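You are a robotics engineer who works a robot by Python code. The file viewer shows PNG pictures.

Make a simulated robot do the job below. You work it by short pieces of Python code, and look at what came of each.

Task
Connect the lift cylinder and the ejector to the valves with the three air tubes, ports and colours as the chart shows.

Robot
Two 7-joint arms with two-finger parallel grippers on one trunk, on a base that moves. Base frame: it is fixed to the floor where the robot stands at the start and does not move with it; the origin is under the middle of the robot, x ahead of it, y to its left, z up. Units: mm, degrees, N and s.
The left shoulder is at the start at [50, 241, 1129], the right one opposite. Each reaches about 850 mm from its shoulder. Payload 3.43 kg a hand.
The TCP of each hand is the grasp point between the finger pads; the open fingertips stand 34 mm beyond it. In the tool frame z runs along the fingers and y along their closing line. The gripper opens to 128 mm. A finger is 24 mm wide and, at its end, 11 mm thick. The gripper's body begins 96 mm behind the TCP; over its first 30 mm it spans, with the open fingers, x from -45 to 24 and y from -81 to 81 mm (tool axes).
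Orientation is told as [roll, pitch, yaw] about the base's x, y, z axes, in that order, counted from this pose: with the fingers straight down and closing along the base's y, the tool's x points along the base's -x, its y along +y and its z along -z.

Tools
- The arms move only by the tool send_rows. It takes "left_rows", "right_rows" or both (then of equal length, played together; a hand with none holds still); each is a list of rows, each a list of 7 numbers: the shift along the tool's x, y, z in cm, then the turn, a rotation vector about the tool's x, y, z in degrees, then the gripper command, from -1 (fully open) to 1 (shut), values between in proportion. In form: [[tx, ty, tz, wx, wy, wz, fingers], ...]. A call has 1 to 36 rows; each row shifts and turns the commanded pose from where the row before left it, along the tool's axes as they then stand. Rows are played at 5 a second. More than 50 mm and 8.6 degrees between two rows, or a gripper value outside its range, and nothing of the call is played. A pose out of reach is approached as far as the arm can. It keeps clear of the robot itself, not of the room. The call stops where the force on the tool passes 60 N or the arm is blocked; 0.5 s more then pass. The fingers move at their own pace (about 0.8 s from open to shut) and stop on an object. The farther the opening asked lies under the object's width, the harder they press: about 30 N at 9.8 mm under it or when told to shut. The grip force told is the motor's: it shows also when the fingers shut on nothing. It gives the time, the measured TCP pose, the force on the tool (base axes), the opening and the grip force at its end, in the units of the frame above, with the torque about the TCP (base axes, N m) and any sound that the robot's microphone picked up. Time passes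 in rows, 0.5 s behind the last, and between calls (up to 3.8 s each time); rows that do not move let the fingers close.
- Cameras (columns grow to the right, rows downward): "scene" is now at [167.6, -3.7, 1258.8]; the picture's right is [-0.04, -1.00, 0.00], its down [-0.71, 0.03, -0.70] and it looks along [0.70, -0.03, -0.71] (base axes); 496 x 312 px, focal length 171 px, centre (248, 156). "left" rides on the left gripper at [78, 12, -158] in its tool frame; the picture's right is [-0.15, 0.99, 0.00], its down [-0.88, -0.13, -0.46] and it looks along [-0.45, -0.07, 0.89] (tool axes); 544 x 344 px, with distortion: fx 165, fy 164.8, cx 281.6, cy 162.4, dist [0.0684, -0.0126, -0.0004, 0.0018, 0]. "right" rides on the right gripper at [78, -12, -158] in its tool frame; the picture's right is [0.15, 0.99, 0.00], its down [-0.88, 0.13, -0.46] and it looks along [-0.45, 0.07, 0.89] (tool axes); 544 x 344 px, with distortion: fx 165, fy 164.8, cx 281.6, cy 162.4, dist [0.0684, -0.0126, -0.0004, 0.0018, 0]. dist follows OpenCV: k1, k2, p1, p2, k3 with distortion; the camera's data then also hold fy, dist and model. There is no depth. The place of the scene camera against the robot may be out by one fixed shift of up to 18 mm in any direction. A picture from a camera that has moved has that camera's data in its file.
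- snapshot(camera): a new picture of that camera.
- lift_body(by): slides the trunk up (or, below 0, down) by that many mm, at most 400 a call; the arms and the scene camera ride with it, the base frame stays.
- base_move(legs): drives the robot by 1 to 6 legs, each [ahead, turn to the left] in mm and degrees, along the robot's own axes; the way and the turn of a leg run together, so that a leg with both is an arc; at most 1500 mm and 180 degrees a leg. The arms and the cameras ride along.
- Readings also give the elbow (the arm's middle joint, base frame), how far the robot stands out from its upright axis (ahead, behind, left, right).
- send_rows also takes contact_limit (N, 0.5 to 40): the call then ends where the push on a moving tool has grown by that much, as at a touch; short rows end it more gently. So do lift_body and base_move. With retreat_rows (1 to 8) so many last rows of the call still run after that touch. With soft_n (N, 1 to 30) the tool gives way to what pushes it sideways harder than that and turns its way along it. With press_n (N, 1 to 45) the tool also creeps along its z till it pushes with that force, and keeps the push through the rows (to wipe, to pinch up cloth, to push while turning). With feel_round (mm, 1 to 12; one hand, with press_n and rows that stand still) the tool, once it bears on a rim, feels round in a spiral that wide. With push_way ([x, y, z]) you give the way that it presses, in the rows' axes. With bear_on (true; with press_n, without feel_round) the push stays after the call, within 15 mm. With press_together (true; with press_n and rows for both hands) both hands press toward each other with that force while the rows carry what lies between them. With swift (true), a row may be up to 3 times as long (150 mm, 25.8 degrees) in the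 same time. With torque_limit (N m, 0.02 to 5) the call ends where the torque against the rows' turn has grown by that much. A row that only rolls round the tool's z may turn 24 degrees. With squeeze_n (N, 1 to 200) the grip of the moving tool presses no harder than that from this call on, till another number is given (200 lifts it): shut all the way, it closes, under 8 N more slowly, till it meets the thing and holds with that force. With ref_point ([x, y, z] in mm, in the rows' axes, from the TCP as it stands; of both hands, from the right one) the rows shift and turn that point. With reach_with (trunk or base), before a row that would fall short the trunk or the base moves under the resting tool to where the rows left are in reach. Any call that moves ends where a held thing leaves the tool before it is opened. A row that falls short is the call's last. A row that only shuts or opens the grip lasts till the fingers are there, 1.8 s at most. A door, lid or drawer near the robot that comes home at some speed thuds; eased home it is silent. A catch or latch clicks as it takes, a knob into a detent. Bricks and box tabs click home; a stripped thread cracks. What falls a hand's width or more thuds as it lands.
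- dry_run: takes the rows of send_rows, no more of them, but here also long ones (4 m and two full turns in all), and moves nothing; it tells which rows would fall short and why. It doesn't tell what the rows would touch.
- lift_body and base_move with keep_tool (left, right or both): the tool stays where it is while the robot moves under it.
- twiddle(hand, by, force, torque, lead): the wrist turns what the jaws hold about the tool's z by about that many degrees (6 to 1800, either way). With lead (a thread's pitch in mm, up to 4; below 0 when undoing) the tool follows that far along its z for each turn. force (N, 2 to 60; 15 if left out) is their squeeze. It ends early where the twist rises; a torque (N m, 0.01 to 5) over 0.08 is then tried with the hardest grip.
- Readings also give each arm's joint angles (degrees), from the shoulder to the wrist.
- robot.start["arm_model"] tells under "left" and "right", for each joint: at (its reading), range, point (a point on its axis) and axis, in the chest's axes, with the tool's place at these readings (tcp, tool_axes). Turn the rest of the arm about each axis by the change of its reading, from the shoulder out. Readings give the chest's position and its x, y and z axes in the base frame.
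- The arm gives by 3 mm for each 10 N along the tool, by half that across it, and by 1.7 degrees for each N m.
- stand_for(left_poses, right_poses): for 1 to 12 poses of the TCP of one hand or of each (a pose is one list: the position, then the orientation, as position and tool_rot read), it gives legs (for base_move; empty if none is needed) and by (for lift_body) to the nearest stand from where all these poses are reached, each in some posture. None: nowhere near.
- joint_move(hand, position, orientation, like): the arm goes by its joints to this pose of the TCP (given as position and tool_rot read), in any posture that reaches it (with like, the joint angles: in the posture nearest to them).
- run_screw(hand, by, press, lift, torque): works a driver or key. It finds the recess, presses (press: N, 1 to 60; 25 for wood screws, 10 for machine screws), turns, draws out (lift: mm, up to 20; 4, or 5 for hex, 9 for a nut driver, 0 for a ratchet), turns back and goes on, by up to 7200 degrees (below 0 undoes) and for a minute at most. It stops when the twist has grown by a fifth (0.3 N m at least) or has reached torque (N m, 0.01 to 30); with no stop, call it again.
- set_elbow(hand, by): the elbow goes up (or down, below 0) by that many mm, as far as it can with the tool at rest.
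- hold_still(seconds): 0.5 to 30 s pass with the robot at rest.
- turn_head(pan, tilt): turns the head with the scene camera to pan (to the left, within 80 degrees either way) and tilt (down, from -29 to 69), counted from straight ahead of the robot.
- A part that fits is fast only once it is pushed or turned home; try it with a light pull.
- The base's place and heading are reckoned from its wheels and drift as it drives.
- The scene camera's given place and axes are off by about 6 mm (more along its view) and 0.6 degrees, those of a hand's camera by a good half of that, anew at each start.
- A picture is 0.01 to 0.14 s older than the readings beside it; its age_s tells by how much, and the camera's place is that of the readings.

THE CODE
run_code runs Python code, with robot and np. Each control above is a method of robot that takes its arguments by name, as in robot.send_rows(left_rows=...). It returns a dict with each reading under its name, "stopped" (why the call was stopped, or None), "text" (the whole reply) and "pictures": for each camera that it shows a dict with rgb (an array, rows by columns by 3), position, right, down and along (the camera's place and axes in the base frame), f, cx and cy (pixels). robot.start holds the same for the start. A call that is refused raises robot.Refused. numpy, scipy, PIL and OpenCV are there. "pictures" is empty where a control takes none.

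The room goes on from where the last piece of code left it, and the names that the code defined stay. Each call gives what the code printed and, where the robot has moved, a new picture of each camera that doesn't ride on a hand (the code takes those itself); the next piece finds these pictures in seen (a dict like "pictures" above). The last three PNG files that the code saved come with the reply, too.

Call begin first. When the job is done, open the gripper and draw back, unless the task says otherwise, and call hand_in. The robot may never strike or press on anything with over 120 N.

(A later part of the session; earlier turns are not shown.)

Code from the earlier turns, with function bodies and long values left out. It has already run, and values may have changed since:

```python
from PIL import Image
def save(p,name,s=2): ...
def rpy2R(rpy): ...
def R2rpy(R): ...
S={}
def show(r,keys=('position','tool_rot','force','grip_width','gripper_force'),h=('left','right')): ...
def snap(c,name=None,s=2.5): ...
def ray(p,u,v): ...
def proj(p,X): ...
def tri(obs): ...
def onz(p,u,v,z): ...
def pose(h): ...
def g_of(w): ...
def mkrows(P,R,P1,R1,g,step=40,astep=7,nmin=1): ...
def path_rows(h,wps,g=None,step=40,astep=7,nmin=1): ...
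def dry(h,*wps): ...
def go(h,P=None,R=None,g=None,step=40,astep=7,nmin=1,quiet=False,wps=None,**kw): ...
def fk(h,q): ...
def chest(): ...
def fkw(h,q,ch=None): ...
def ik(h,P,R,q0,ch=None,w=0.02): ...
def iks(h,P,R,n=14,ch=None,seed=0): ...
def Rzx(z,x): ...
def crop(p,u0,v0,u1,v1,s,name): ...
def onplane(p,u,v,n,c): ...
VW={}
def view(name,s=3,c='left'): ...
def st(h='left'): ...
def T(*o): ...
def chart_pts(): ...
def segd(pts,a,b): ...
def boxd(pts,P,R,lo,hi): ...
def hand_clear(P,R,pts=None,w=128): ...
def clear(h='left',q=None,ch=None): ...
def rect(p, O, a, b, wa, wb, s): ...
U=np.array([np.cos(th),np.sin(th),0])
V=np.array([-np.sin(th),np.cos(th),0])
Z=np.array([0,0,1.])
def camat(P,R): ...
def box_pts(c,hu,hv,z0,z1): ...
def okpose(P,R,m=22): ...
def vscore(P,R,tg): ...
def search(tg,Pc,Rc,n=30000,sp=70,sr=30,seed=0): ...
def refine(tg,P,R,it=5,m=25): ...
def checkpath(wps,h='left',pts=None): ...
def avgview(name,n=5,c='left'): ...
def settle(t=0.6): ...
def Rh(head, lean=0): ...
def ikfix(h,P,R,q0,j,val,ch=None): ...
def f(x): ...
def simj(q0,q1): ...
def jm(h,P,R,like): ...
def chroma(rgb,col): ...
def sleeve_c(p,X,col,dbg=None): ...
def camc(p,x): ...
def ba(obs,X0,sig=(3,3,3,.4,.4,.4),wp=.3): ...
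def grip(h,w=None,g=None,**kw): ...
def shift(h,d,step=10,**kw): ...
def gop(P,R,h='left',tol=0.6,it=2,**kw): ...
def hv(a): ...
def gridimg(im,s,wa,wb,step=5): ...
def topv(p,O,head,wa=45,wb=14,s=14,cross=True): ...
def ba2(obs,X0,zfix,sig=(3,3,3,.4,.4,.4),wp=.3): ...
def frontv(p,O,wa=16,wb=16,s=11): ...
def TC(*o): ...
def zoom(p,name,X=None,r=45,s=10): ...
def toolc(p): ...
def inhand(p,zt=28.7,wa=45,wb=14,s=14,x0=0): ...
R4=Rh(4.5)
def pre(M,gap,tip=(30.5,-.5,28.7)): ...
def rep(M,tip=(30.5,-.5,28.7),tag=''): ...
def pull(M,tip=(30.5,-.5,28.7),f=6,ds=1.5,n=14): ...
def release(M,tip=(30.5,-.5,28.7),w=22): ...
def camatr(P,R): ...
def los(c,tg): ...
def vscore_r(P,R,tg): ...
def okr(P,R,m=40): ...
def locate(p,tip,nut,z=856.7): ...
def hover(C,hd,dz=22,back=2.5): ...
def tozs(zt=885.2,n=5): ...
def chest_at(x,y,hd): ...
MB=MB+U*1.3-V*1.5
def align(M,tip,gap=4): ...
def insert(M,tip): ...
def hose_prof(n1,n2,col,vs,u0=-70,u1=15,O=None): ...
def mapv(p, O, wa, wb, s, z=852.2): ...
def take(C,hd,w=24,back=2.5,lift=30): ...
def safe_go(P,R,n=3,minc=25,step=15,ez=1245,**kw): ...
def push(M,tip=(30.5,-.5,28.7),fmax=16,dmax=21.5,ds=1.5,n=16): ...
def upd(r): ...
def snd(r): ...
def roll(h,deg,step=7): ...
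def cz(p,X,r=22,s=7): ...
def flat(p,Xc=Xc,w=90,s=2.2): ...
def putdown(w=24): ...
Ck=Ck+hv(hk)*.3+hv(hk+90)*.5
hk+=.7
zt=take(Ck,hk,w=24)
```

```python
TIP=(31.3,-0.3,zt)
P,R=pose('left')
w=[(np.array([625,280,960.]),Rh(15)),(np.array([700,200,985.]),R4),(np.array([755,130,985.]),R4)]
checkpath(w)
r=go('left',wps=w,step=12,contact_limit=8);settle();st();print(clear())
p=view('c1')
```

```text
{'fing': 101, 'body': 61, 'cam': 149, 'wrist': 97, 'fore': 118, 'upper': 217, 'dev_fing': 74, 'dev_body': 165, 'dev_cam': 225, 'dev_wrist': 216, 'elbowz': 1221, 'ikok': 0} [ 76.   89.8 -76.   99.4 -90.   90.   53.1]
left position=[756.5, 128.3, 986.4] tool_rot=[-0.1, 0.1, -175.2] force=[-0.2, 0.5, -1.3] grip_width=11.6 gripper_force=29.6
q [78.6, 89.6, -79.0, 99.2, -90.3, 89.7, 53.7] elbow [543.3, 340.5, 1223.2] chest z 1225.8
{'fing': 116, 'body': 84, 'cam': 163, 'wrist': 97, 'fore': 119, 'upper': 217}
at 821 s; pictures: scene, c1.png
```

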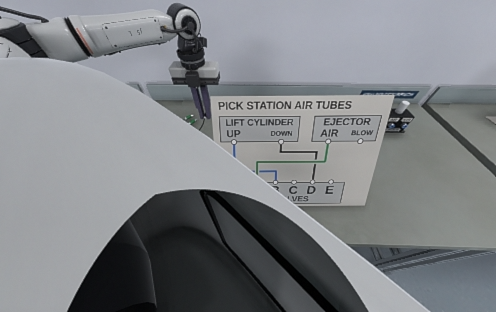

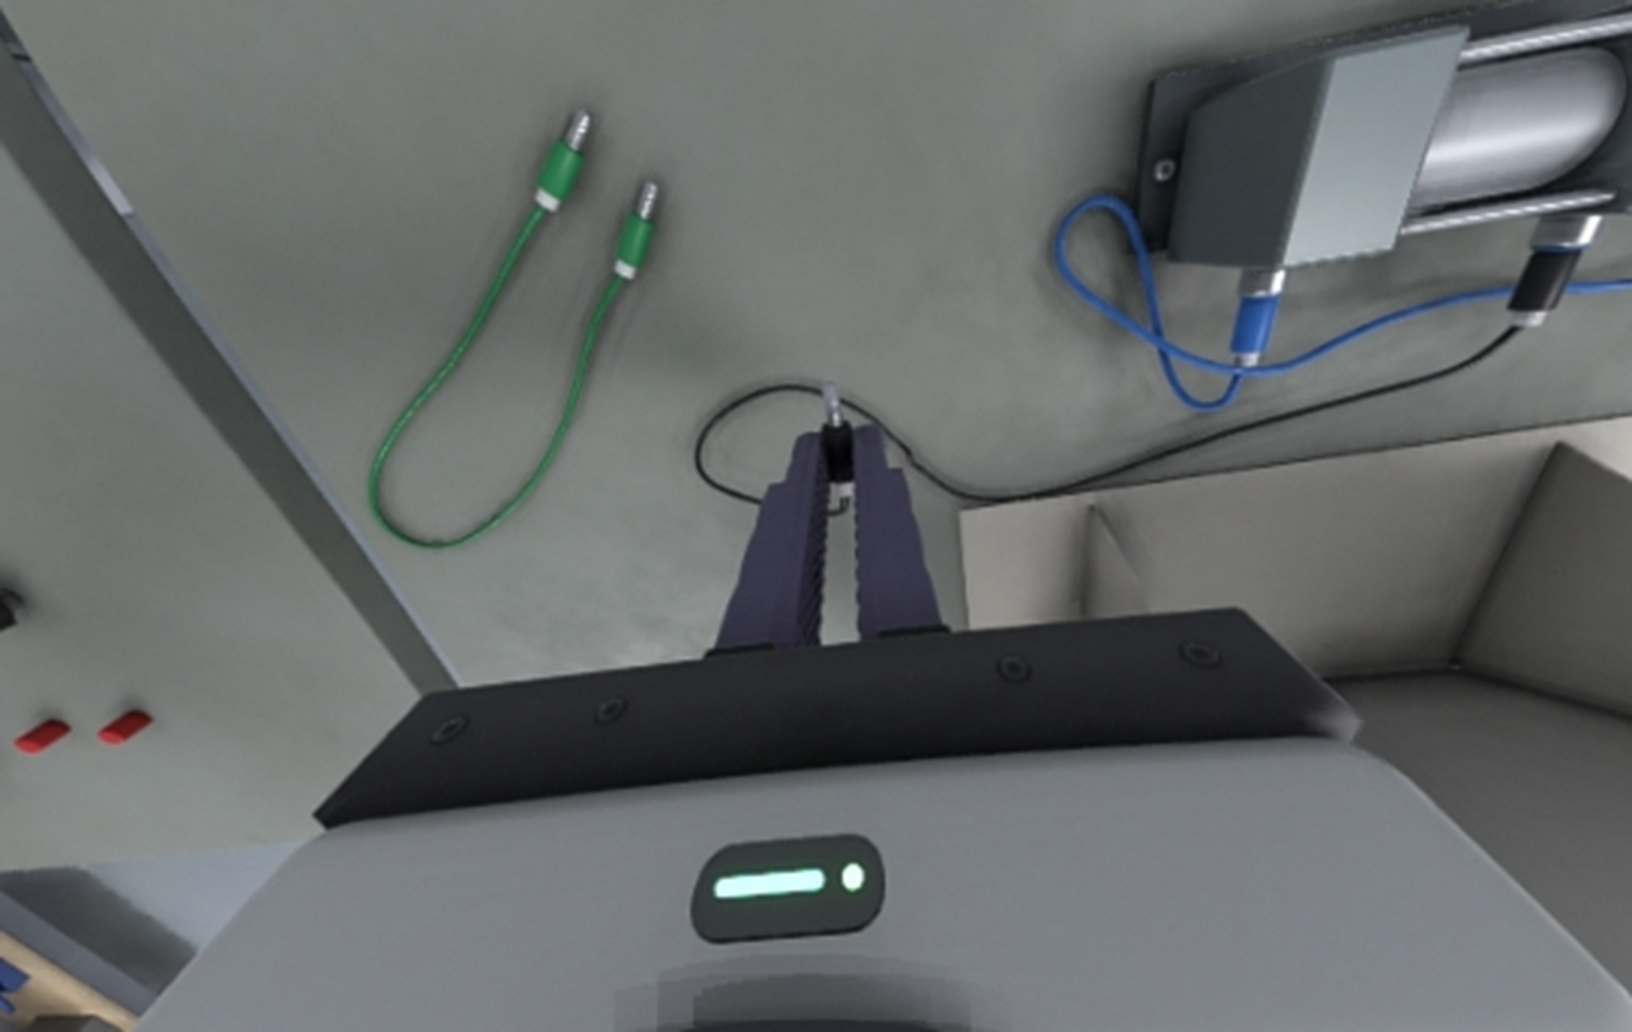

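```python
r=upd(robot.base_move(legs=[[0,-31]],keep_tool='left'));print(r['stopped'],S['robot x, y, heading']);settle();st();show(S,h='left');print(clear())
MVD=MB-V*72;print(MVD)
checkpath([(np.array([755,0,985.]),R4),(np.array([765,-200,985.]),R4),(pre(MVD,15,TIP)*[1,1,0]+[0,0,985],R4),(pre(MVD,15,TIP),R4),(pre(MVD,-19,TIP),R4)])
```

```text
None [139.4, -45.9, -70.1]
q [77.5, 141.8, -90.4, 106.3, -82.8, 79.7, 38.7] elbow [504.7, 272.7, 1275.5] chest z 1225.8
left position=[756.0, 125.8, 986.0] tool_rot=[-0.2, -0.2, -175.4] force=[-1.1, -0.9, 0.5] grip_width=11.6 gripper_force=29.9
{'fing': 114, 'body': 86, 'cam': 164, 'wrist': 98, 'fore': 114, 'upper': 176}
[ 824.9 -388.4  900.6]
{'fing': 66, 'body': 51, 'cam': 131, 'wrist': 52, 'fore': 8, 'upper': -3, 'dev_fing': 0, 'dev_body': 50, 'dev_cam': 94, 'dev_wrist': 68, 'elbowz': 1184, 'ikok': 0} [ 78.   50.8 -78.   46.  -97.2  86.6  69.4]
at 827 s; pictures: scene
```

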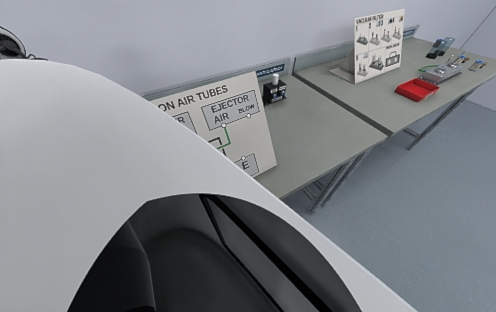

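```python
def scan(P,ch,q0=np.array([100,55,-105,50,-90,80,70.]),js=(80,90,100,110,120,130,140)):
    out=[]
    for j1 in js:
        q,e=ikfix('left',P,R4,q0,0,j1,ch)
        if e<2:
            c=clear('left',q,ch);out.append((j1,c['fore'],c['upper'],round(fkw('left',q,ch)[2][3][2]),np.round(q[[1,2,3,5]]).astype(int).tolist()))
    return out
PD=pre(MVD,-19,TIP);print(PD)
for b in [(139.4,-45.9,-70.1),(160,-102,-70),(145,-105,-80),(150,-145,-85)]:
    print(b)
    for o in scan(PD,chest_at(*b)):print('   ',o)
```

```text
[ 812.6 -389.   929.3]
(139.4, -45.9, -70.1)
    (80, 13, 2, 1190, [52, -83, 47, 86])
    (90, 38, 29, 1219, [51, -105, 47, 79])
    (100, 54, 58, 1249, [48, -130, 47, 72])
(160, -102, -70)
    (80, 42, 15, 1200, [66, -86, 70, 84])
    (90, 58, 31, 1220, [65, -101, 70, 79])
    (100, 69, 48, 1241, [64, -117, 70, 75])
    (110, 75, 68, 1267, [60, -135, 70, 69])
(145, -105, -80)
    (80, 48, 26, 1214, [83, -90, 75, 81])
    (90, 53, 31, 1220, [83, -101, 75, 79])
    (100, 57, 36, 1226, [83, -113, 75, 78])
    (110, 62, 42, 1233, [82, -125, 75, 76])
    (120, 66, 49, 1243, [81, -137, 75, 74])
(150, -145, -85)
    (80, 58, 38, 1228, [99, -93, 86, 78])
    (90, 52, 31, 1220, [99, -101, 86, 79])
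    (100, 45, 24, 1212, [100, -109, 86, 81])
    (110, 36, 15, 1202, [101, -116, 86, 83])
    (120, 27, 6, 1191, [102, -124, 86, 85])
    (130, 15, -6, 1178, [103, -130, 86, 88])
    (140, 1, -21, 1161, [106, -136, 86, 92])
at 827 s; pictures: none, as the robot has not moved
```

```python
ok=safe_go([755,0,985.],R4,n=3,contact_limit=8)
if ok: ok=safe_go([762,-200,985.],R4,contact_limit=8)
st();show(S,h='left');p=view('c1')
```

```text
[757.2, 83.6, 987.2] {'fing': 91, 'body': 76, 'cam': 157, 'wrist': 80, 'fore': 97, 'upper': 167} elb 1278.6
[755.6, 44.0, 985.2] {'fing': 83, 'body': 67, 'cam': 150, 'wrist': 72, 'fore': 82, 'upper': 157} elb 1277.2
[755.5, -0.8, 984.3] {'fing': 79, 'body': 63, 'cam': 145, 'wrist': 67, 'fore': 76, 'upper': 141} elb 1272.9
[756.0, -40.7, 984.3] {'fing': 77, 'body': 63, 'cam': 144, 'wrist': 66, 'fore': 76, 'upper': 123} elb 1270.2
[757.6, -81.6, 984.8] {'fing': 77, 'body': 61, 'cam': 140, 'wrist': 62, 'fore': 75, 'upper': 103} elb 1263.0
[758.3, -120.8, 983.7] {'fing': 75, 'body': 59, 'cam': 137, 'wrist': 58, 'fore': 71, 'upper': 80} elb 1251.1
[763.4, -160.9, 986.0] {'fing': 75, 'body': 60, 'cam': 137, 'wrist': 59, 'fore': 69, 'upper': 59} elb 1239.2
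[760.3, -199.9, 984.7] {'fing': 63, 'body': 48, 'cam': 132, 'wrist': 54, 'fore': 61, 'upper': 39} elb 1229.5
q [72.1, 91.9, -73.5, 99.2, -89.4, 89.0, 82.2] elbow [677.6, 83.5, 1229.5] chest z 1224.8
left position=[760.3, -199.9, 984.7] tool_rot=[-0.4, -0.3, -175.4] force=[-0.4, 0.1, -0.1] grip_width=11.6 gripper_force=30.2
at 843 s; pictures: scene, c1.png
```

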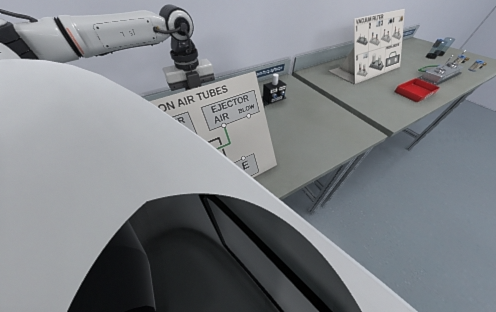

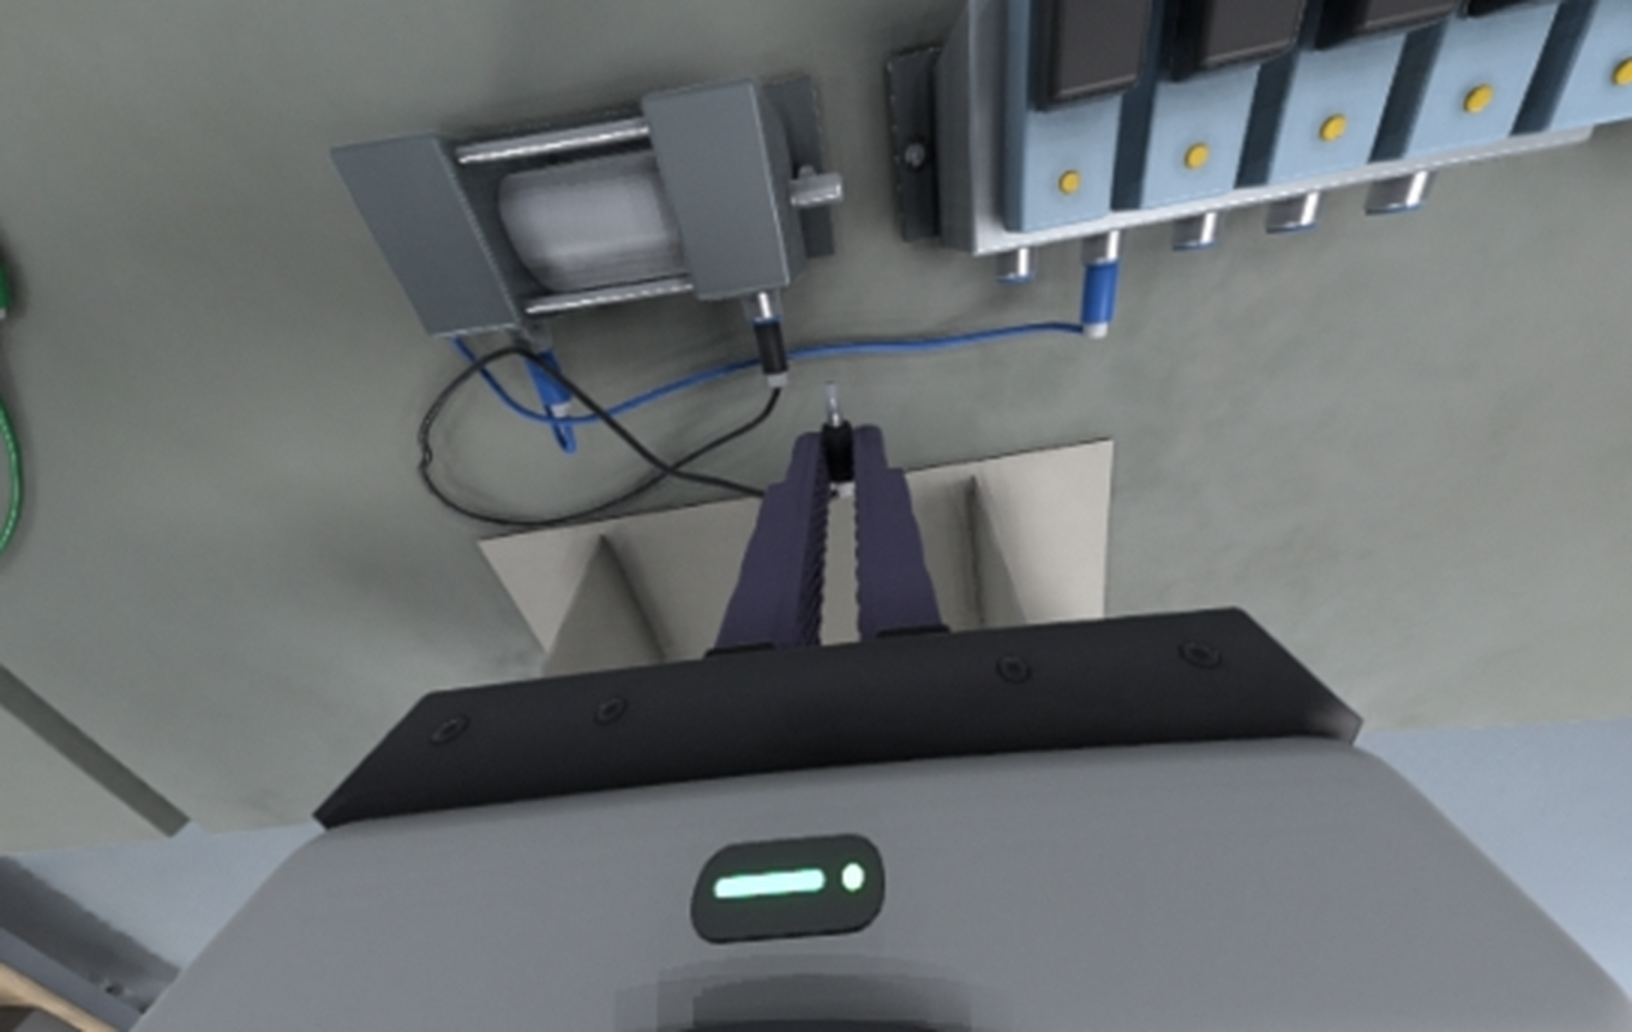

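```python
Pp=pre(MVD,15,TIP)
ok=safe_go([768,-250,985.],R4,n=2,contact_limit=8)
if ok: ok=safe_go([Pp[0]-3,Pp[1],985.],R4,n=5,contact_limit=8)
st();show(S,h='left');p=view('c1')
```

```text
[764.9, -223.4, 986.2] {'fing': 65, 'body': 51, 'cam': 133, 'wrist': 56, 'fore': 56, 'upper': 32} elb 1221.8
[766.5, -250.1, 983.7] {'fing': 65, 'body': 50, 'cam': 131, 'wrist': 54, 'fore': 83, 'upper': 63} elb 1262.8
[770.0, -277.5, 983.8] {'fing': 65, 'body': 49, 'cam': 130, 'wrist': 52, 'fore': 83, 'upper': 74} elb 1271.6
[769.5, -308.2, 983.8] {'fing': 64, 'body': 49, 'cam': 129, 'wrist': 51, 'fore': 83, 'upper': 71} elb 1268.2
[772.1, -335.1, 985.0] {'fing': 65, 'body': 50, 'cam': 130, 'wrist': 52, 'fore': 84, 'upper': 75} elb 1273.7
[772.5, -363.8, 984.5] {'fing': 65, 'body': 50, 'cam': 130, 'wrist': 51, 'fore': 83, 'upper': 77} elb 1273.5
[778.4, -390.8, 985.1] {'fing': 75, 'body': 55, 'cam': 132, 'wrist': 57, 'fore': 81, 'upper': 77} elb 1271.7
q [105.5, 52.8, -120.8, 59.5, -72.4, 79.2, 77.3] elbow [673.3, -111.5, 1271.7] chest z 1228.3
left position=[778.4, -390.8, 985.1] tool_rot=[0.2, -0.1, -175.5] force=[-0.2, -0.2, -0.3] grip_width=11.6 gripper_force=29.8
at 856 s; pictures: scene, c1.png
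```

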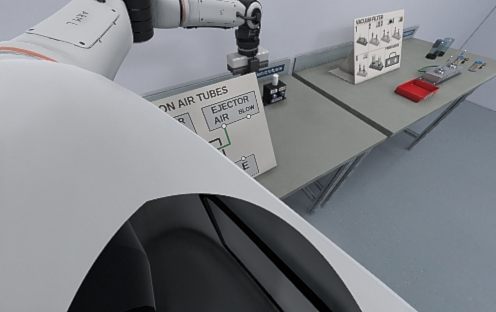

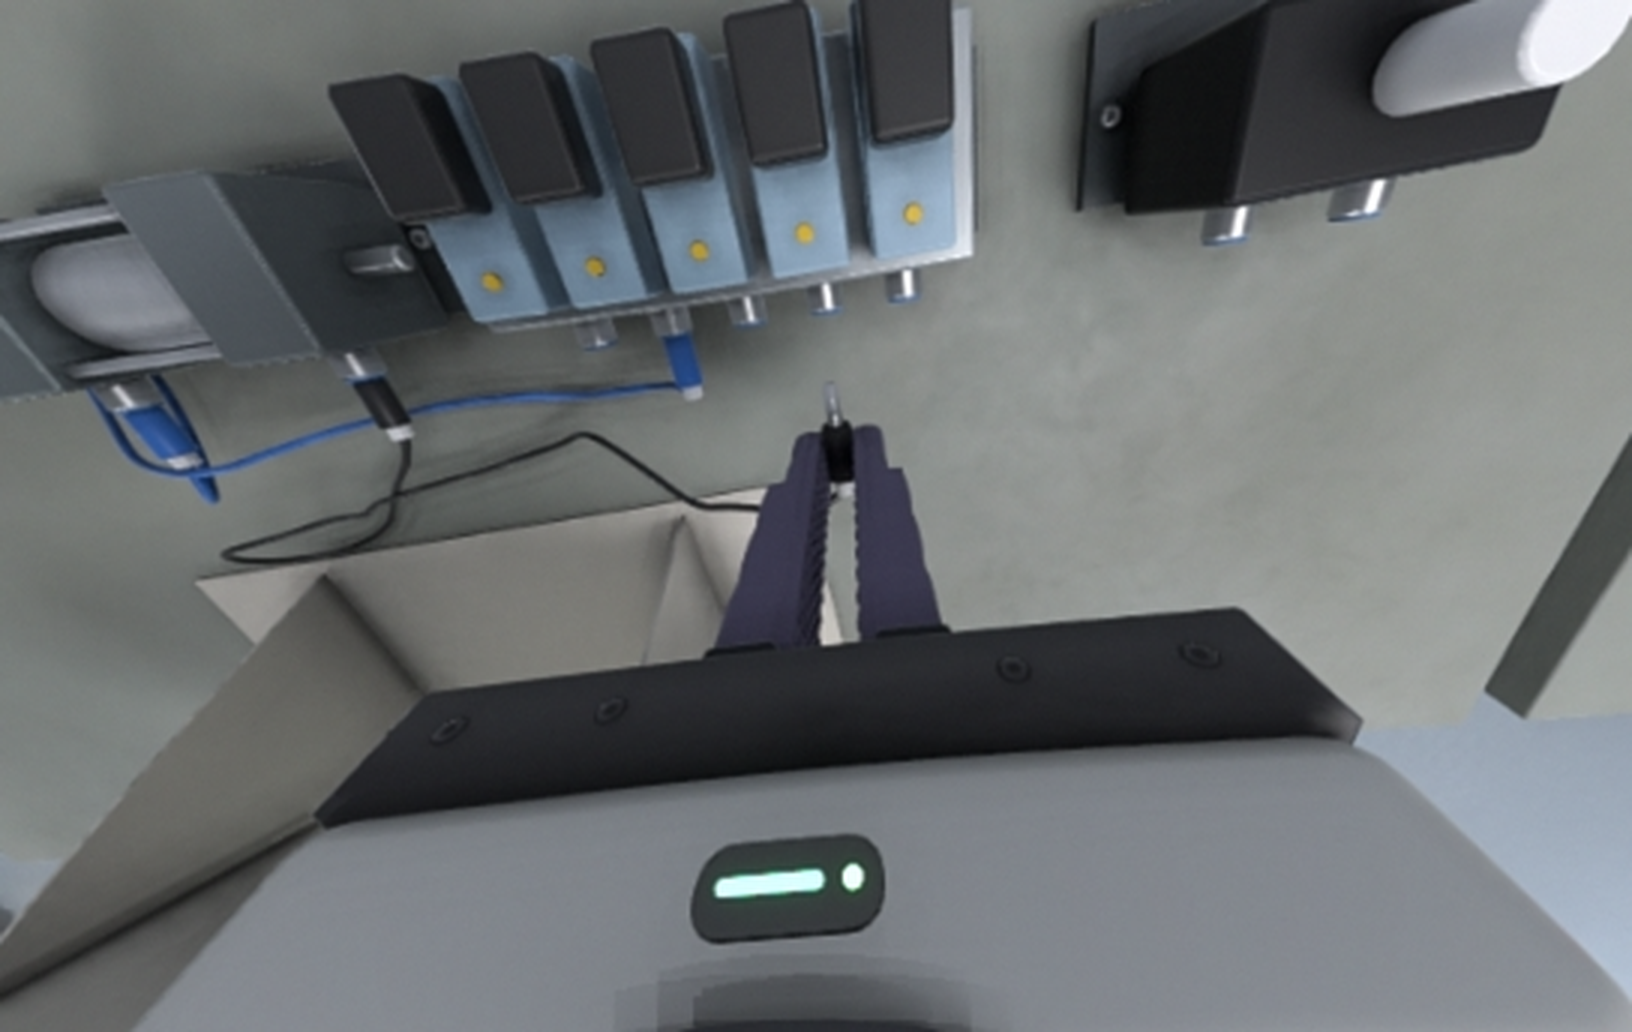

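```python
ok=safe_go(pre(MVD,15,TIP)+[0,0,12],R4,n=3,step=8,contact_limit=6);settle(1);st();show(S,h='left')
p=avgview('t',4);Image.fromarray(np.vstack([topv(p,MVD,4.5,wa=30,wb=48,s=10)])).save('c1.png');Image.fromarray(inhand(p,TIP[2])).save('c2.png');save(p,'c3.png',3)
```

```text
[777.6, -391.3, 970.2] {'fing': 74, 'body': 55, 'cam': 132, 'wrist': 55, 'fore': 71, 'upper': 72} elb 1266.4
[778.7, -391.8, 956.2] {'fing': 74, 'body': 57, 'cam': 134, 'wrist': 56, 'fore': 63, 'upper': 66} elb 1257.1
[778.5, -390.1, 941.5] {'fing': 71, 'body': 56, 'cam': 134, 'wrist': 55, 'fore': 53, 'upper': 61} elb 1256.6
q [99.9, 52.1, -120.6, 58.2, -72.3, 74.2, 76.8] elbow [670.4, -121.4, 1254.0] chest z 1228.3
left position=[778.3, -390.4, 941.7] tool_rot=[0.1, 0.0, -175.5] force=[-0.3, -0.3, 0.2] grip_width=11.6 gripper_force=29.8
at 860 s; pictures: scene, c1.png, c2.png, c3.png
```

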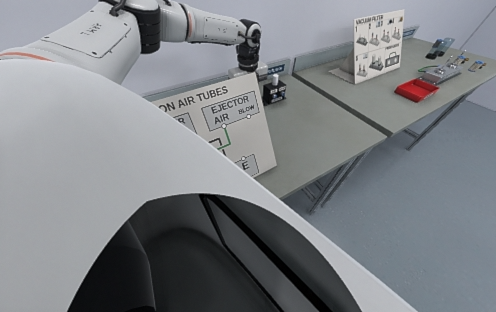

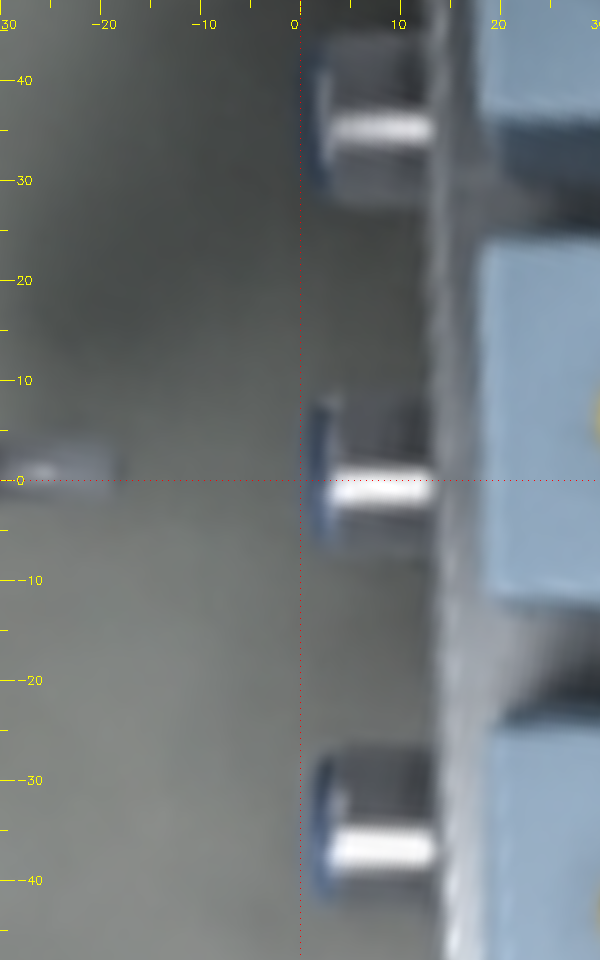

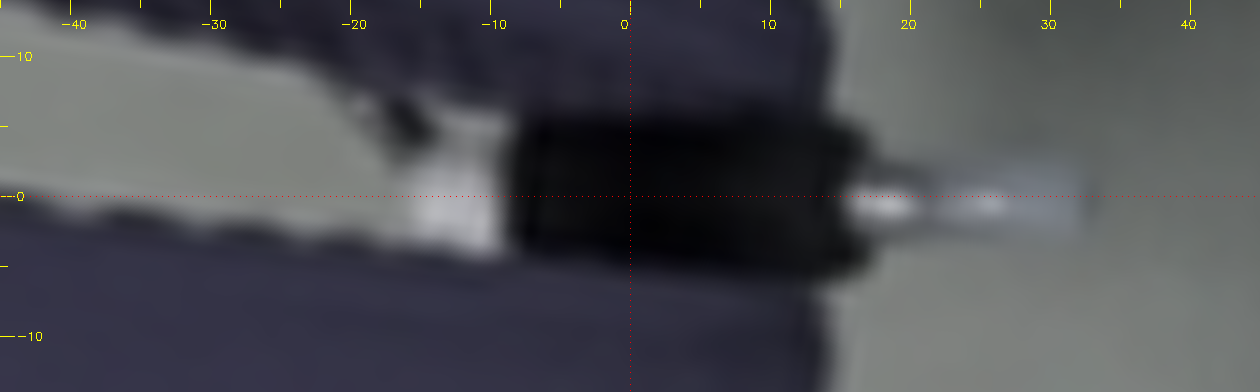

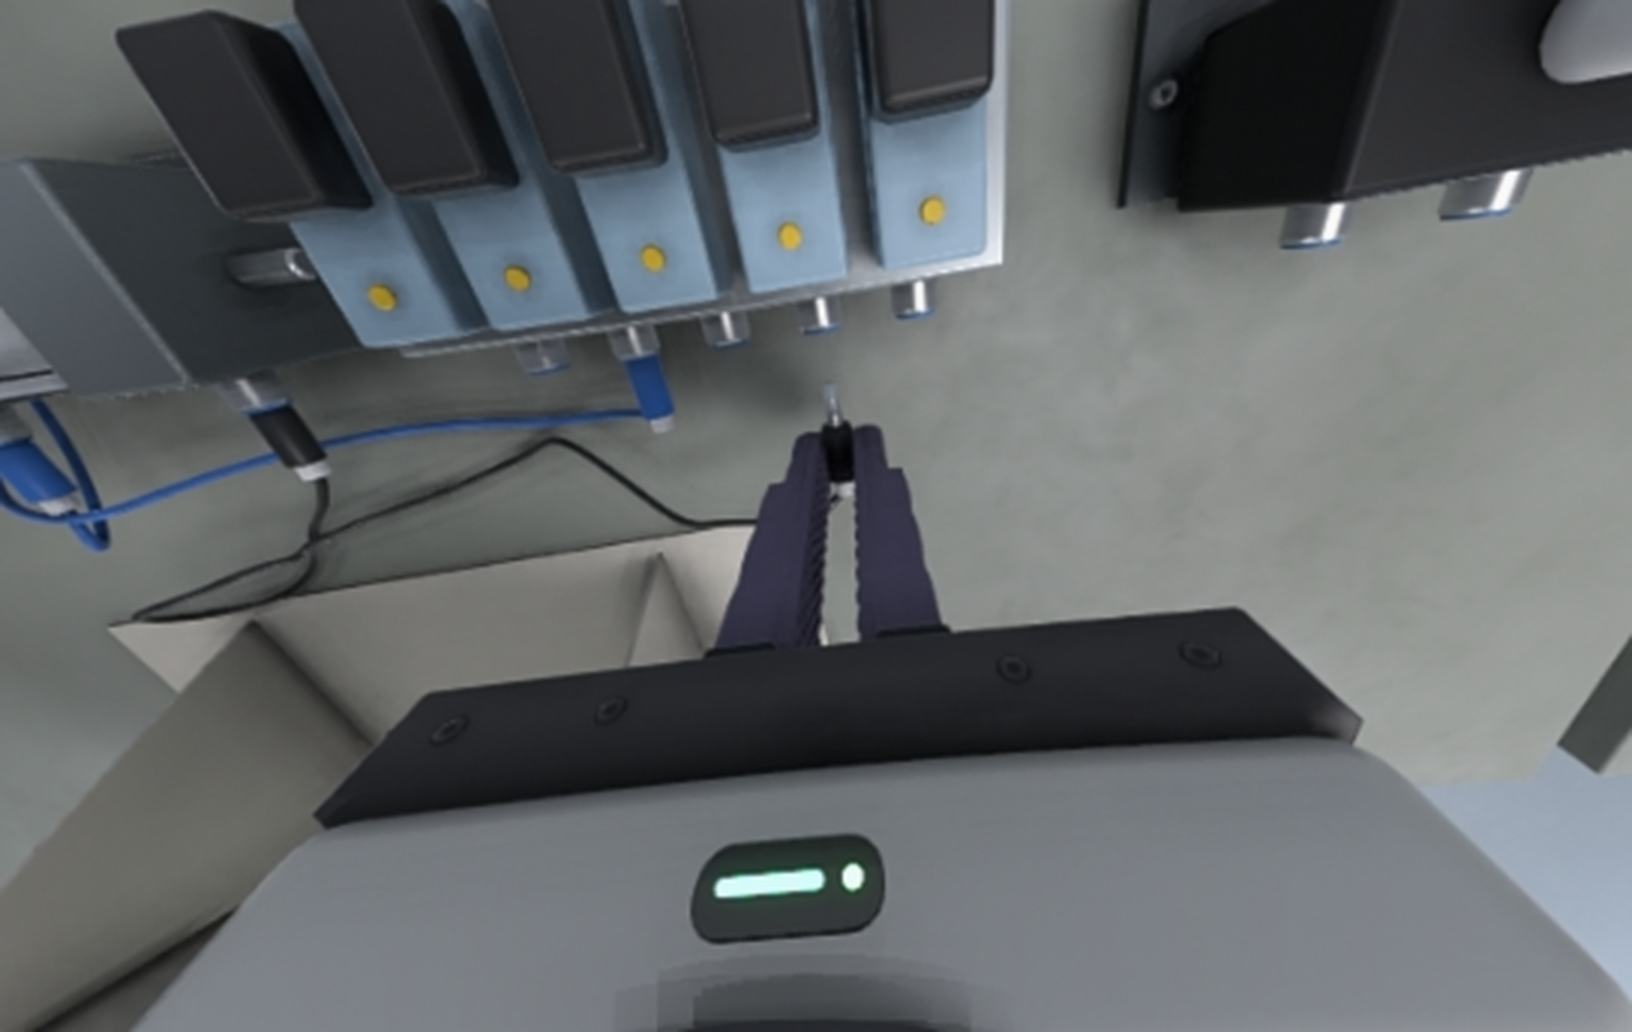

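```python
MVD=MVD+U*1.5+V*.8
align(MVD,TIP);st()
```

```text
left position=[792.2, -390.1, 930.6] tool_rot=[-0.3, 0.2, -175.5] force=[0.3, 0.7, -0.4] grip_width=11.6 gripper_force=30.3
{'fing': 82, 'body': 67, 'cam': 146, 'wrist': 68, 'fore': 50, 'upper': 54}
 depth -3.6 v -0.2 z 1.4 F(u,v,z) 0.2 0.8 -0.6 T [0.01, -0.02, -0.02] w 11.6
q [97.3, 50.6, -120.0, 53.1, -71.4, 73.9, 73.4] elbow [666.4, -126.2, 1242.5] chest z 1228.3
at 866 s; pictures: scene, c1.png
```

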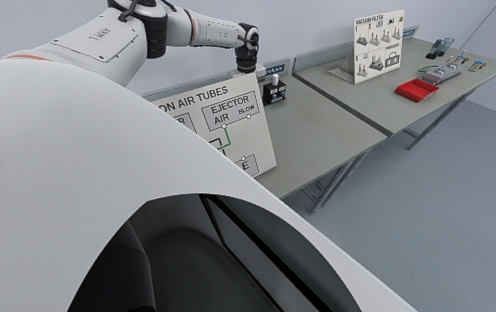

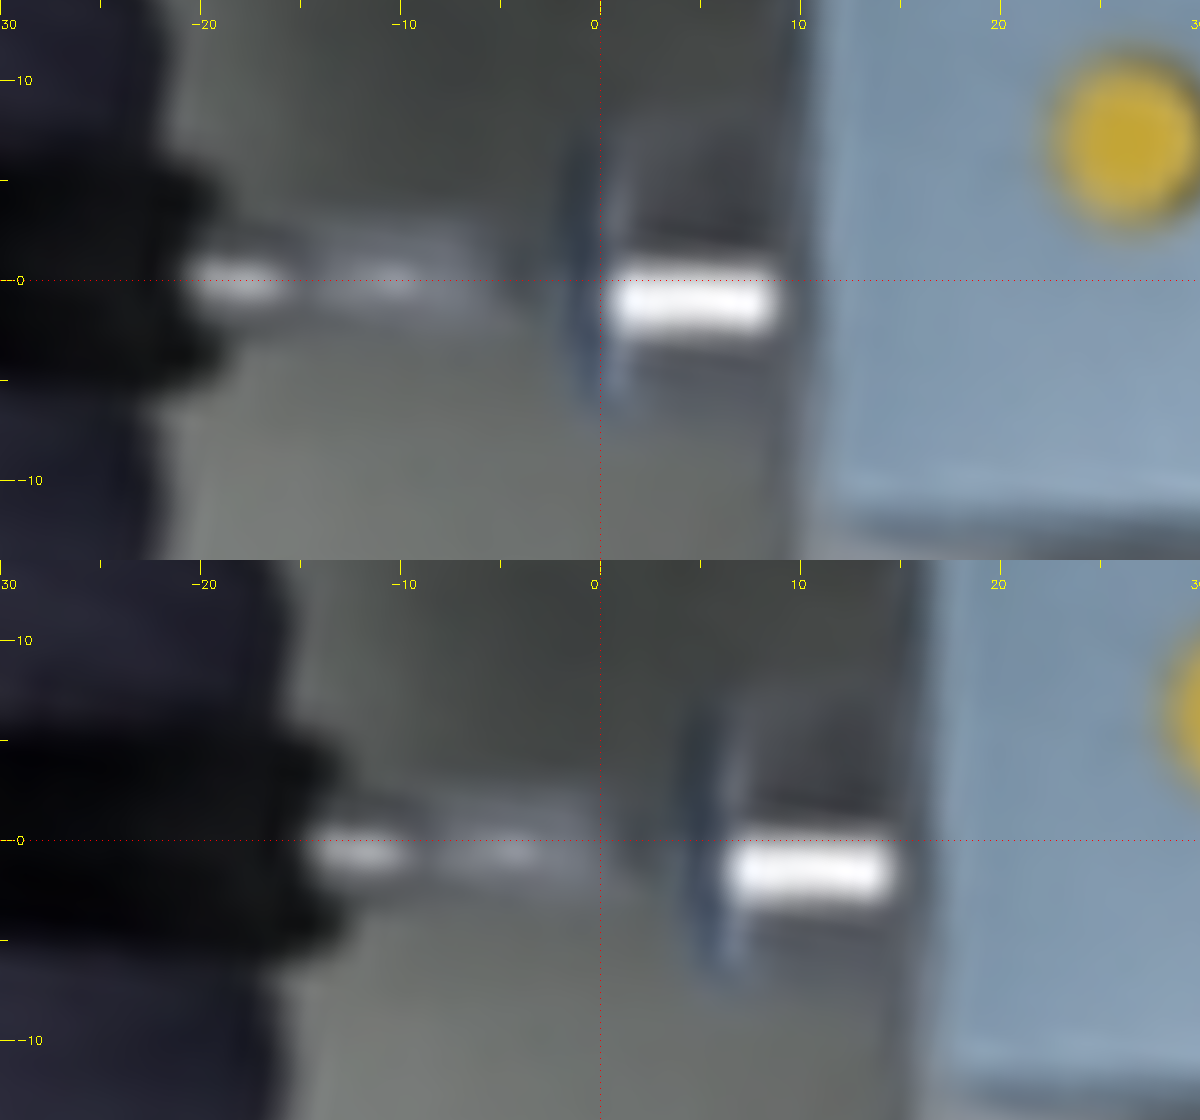

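```python
shift('left',V*.6-Z*1.0,step=.6);rep(MVD,TIP)
insert(MVD,TIP);print(clear())
```

```text
depth -2.6 v 0.2 z -0.1 F(u,v,z) -1.0 0.2 0.3 T [-0.01, 0.01, -0.01] w 11.6
None
 depth 7.9 v 0.1 z 0.3 F(u,v,z) -3.6 -1.0 -0.5 T [-0.04, 0.13, -0.06] w 11.6
 depth 7.9 v 0.1 z 0.3 F(u,v,z) -4.6 -0.8 -0.7 T [-0.03, 0.14, 0.01] w 11.6
 depth 8.5 v 0.8 z -0.3 F(u,v,z) -3.3 -1.7 -0.5 T [-0.06, 0.12, -0.06] w 11.6
 depth 9.9 v 1.1 z 1.0 F(u,v,z) -5.0 -0.4 -1.2 T [-0.05, 0.12, 0.0] w 11.6
 depth 10.8 v 0.5 z -0.2 F(u,v,z) -8.3 0.5 0.3 T [0.0, 0.15, -0.01] w 11.6
 depth 11.2 v 0.9 z 0.5 F(u,v,z) -8.5 0.7 -1.1 T [0.02, 0.23, 0.02] w 11.6
 depth 10.6 v 0.3 z 1.2 F(u,v,z) -10.8 2.0 -0.3 T [0.06, 0.27, 0.03] w 11.6
 depth 10.8 v 0.9 z 1.0 F(u,v,z) -11.7 1.4 -0.9 T [0.01, 0.3, 0.03] w 11.6
 depth 12.0 v 0.8 z 0.6 F(u,v,z) -14.0 0.2 -0.5 T [0.0, 0.39, 0.02] w 11.6
 depth 12.4 v 0.8 z 0.5 F(u,v,z) -16.1 1.2 1.0 T [0.0, 0.38, 0.04] w 11.6
{'fing': 94, 'body': 81, 'cam': 164, 'wrist': 85, 'fore': 48, 'upper': 47}
at 883 s; pictures: scene, c1.png
```

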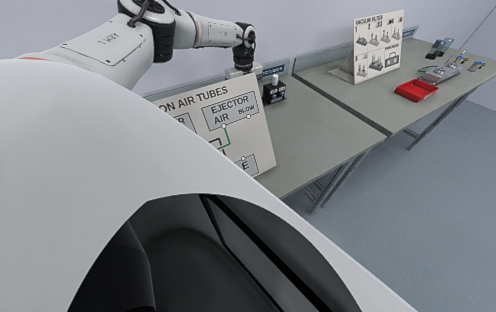

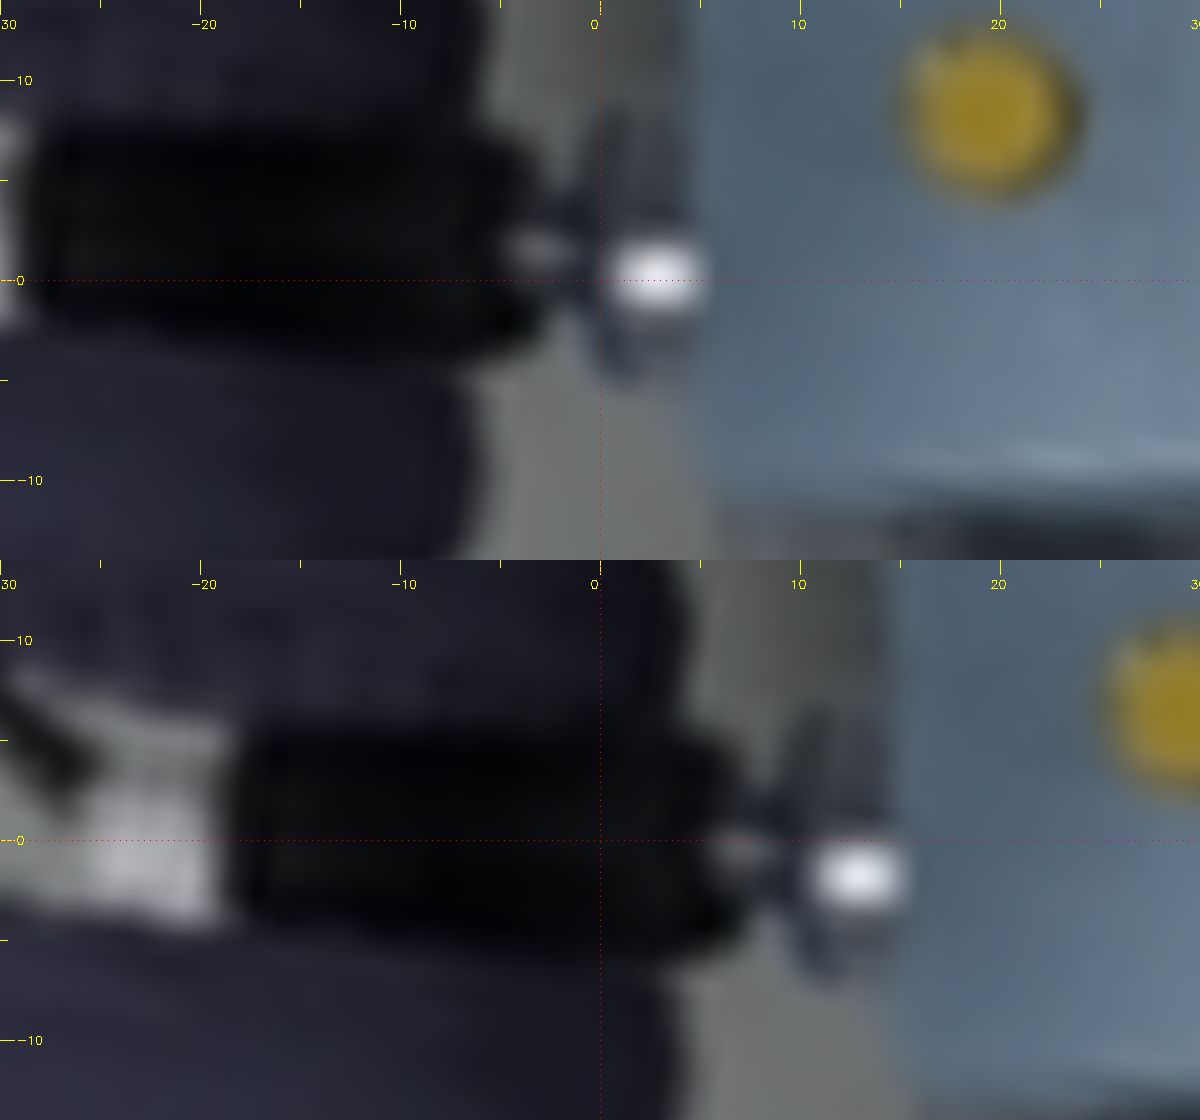

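```python
push(MVD,TIP,fmax=23,dmax=20.5,ds=1.2,n=10)
p=avgview('t',3);Image.fromarray(np.vstack([topv(p,MVD,4.5,wa=30,s=20),inhand(p,TIP[2],wa=30,s=20,x0=10)])).save('c1.png')
```

```text
depth 12.4 v 0.8 z 0.5 F(u,v,z) -16.2 0.5 0.6 T [-0.01, 0.37, 0.03] w 11.6
 depth 12.8 v 0.3 z 0.9 F(u,v,z) -18.6 2.3 -0.1 T [0.0, 0.44, 0.08] w 11.6
 depth 12.4 v 0.4 z 1.1 F(u,v,z) -17.7 0.7 -1.2 T [-0.05, 0.47, 0.02] w 11.6
 depth 13.2 v -0.5 z 1.0 F(u,v,z) -20.6 0.4 -1.7 T [0.01, 0.5, 0.04] w 11.6
>> heard: snap
 depth 17.3 v 0.3 z 0.5 F(u,v,z) -16.5 -0.1 -0.1 T [-0.01, 0.4, 0.03] w 11.6
 depth 17.8 v 0.3 z 1.1 F(u,v,z) -18.0 0.6 -1.5 T [-0.03, 0.44, 0.05] w 11.6
 depth 17.7 v 0.3 z 1.1 F(u,v,z) -20.8 1.3 0.9 T [-0.01, 0.47, 0.04] w 11.6
 depth 17.9 v 0.9 z 1.3 F(u,v,z) -22.2 1.9 0.6 T [-0.01, 0.54, 0.08] w 11.6
 depth 17.0 v 0.4 z 0.3 F(u,v,z) -24.1 1.8 0.3 T [-0.03, 0.57, 0.09] w 11.7
at 894 s; pictures: scene, c1.png
```

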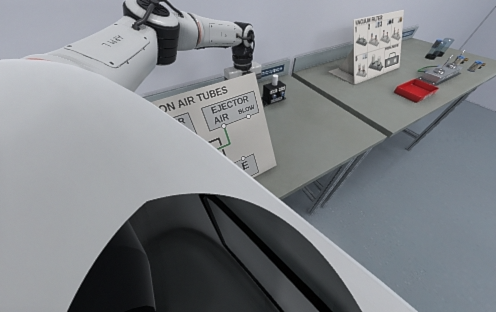

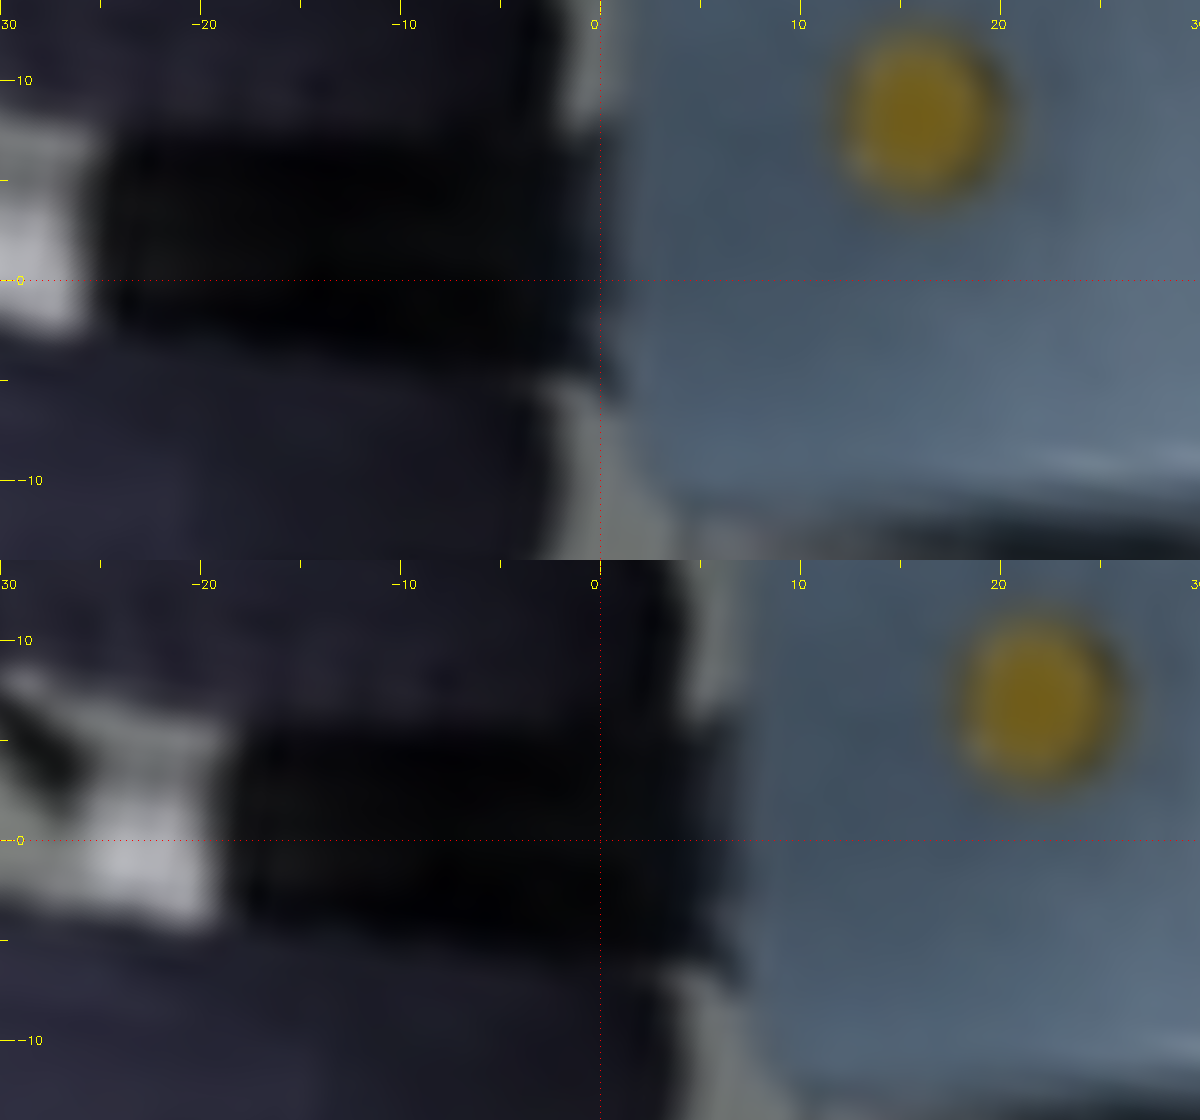

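```python
shift('left',-U*6,step=1)
d,F=pull(MVD,TIP,f=7,ds=1.5)
if d>14: release(MVD,TIP)
print(clear());p=view('c1')
```

```text
pull depth 16.9 v 0.1 z -0.6 F(u,v,z) -11.1 -2.2 -1.7 T [-0.05, 0.26, 0.05] w 11.7
pull depth 16.8 v 1.0 z -0.2 F(u,v,z) -8.1 -1.8 -1.6 T [-0.12, 0.15, -0.03] w 11.7
pull depth 16.8 v 1.1 z -0.1 F(u,v,z) -6.0 -2.2 -1.3 T [-0.08, 0.14, -0.04] w 11.6
pull depth 16.2 v 1.1 z -0.4 F(u,v,z) -3.4 -3.3 -1.2 T [-0.11, 0.11, -0.05] w 11.7
pull depth 16.6 v 0.8 z 0.1 F(u,v,z) -1.6 -2.1 1.4 T [-0.05, 0.0, -0.04] w 11.6
pull depth 16.6 v 0.8 z 0.1 F(u,v,z) -0.6 -4.2 -1.2 T [-0.13, 0.01, -0.08] w 11.7
pull depth 16.4 v 0.7 z -0.7 F(u,v,z) 4.1 -4.0 -2.2 T [-0.15, -0.08, -0.12] w 11.7
pull depth 16.2 v 1.4 z -0.2 F(u,v,z) 5.5 -5.4 -2.5 T [-0.12, -0.15, -0.1] w 11.7
pull depth 15.2 v 0.7 z 0.2 F(u,v,z) 6.9 -4.1 -3.2 T [-0.11, -0.16, -0.13] w 11.7
pull depth 15.5 v -0.1 z -0.3 F(u,v,z) 8.1 -5.9 -3.0 T [-0.15, -0.2, -0.11] w 11.7
 depth 15.5 v -0.0 z -0.3 F(u,v,z) 8.0 -6.4 -2.8 T [-0.14, -0.18, -0.17] w 11.7
eased depth 15.4 v 0.5 z -0.4 F(u,v,z) 2.6 -5.2 -3.0 T [-0.14, -0.09, -0.1] w 11.7
left position=[810.7, -388.3, 929.2] tool_rot=[0.1, 0.5, -175.6] force=[0.9, 0.4, 0.1] grip_width=21.8 gripper_force=0.0
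None
None
left position=[809.4, -385.6, 974.1] tool_rot=[0.0, 0.0, -175.6] force=[-0.9, 0.2, -0.2] grip_width=21.8 gripper_force=0.2
{'fing': 100, 'body': 84, 'cam': 161, 'wrist': 83, 'fore': 75, 'upper': 65}
at 916 s; pictures: scene, c1.png
```

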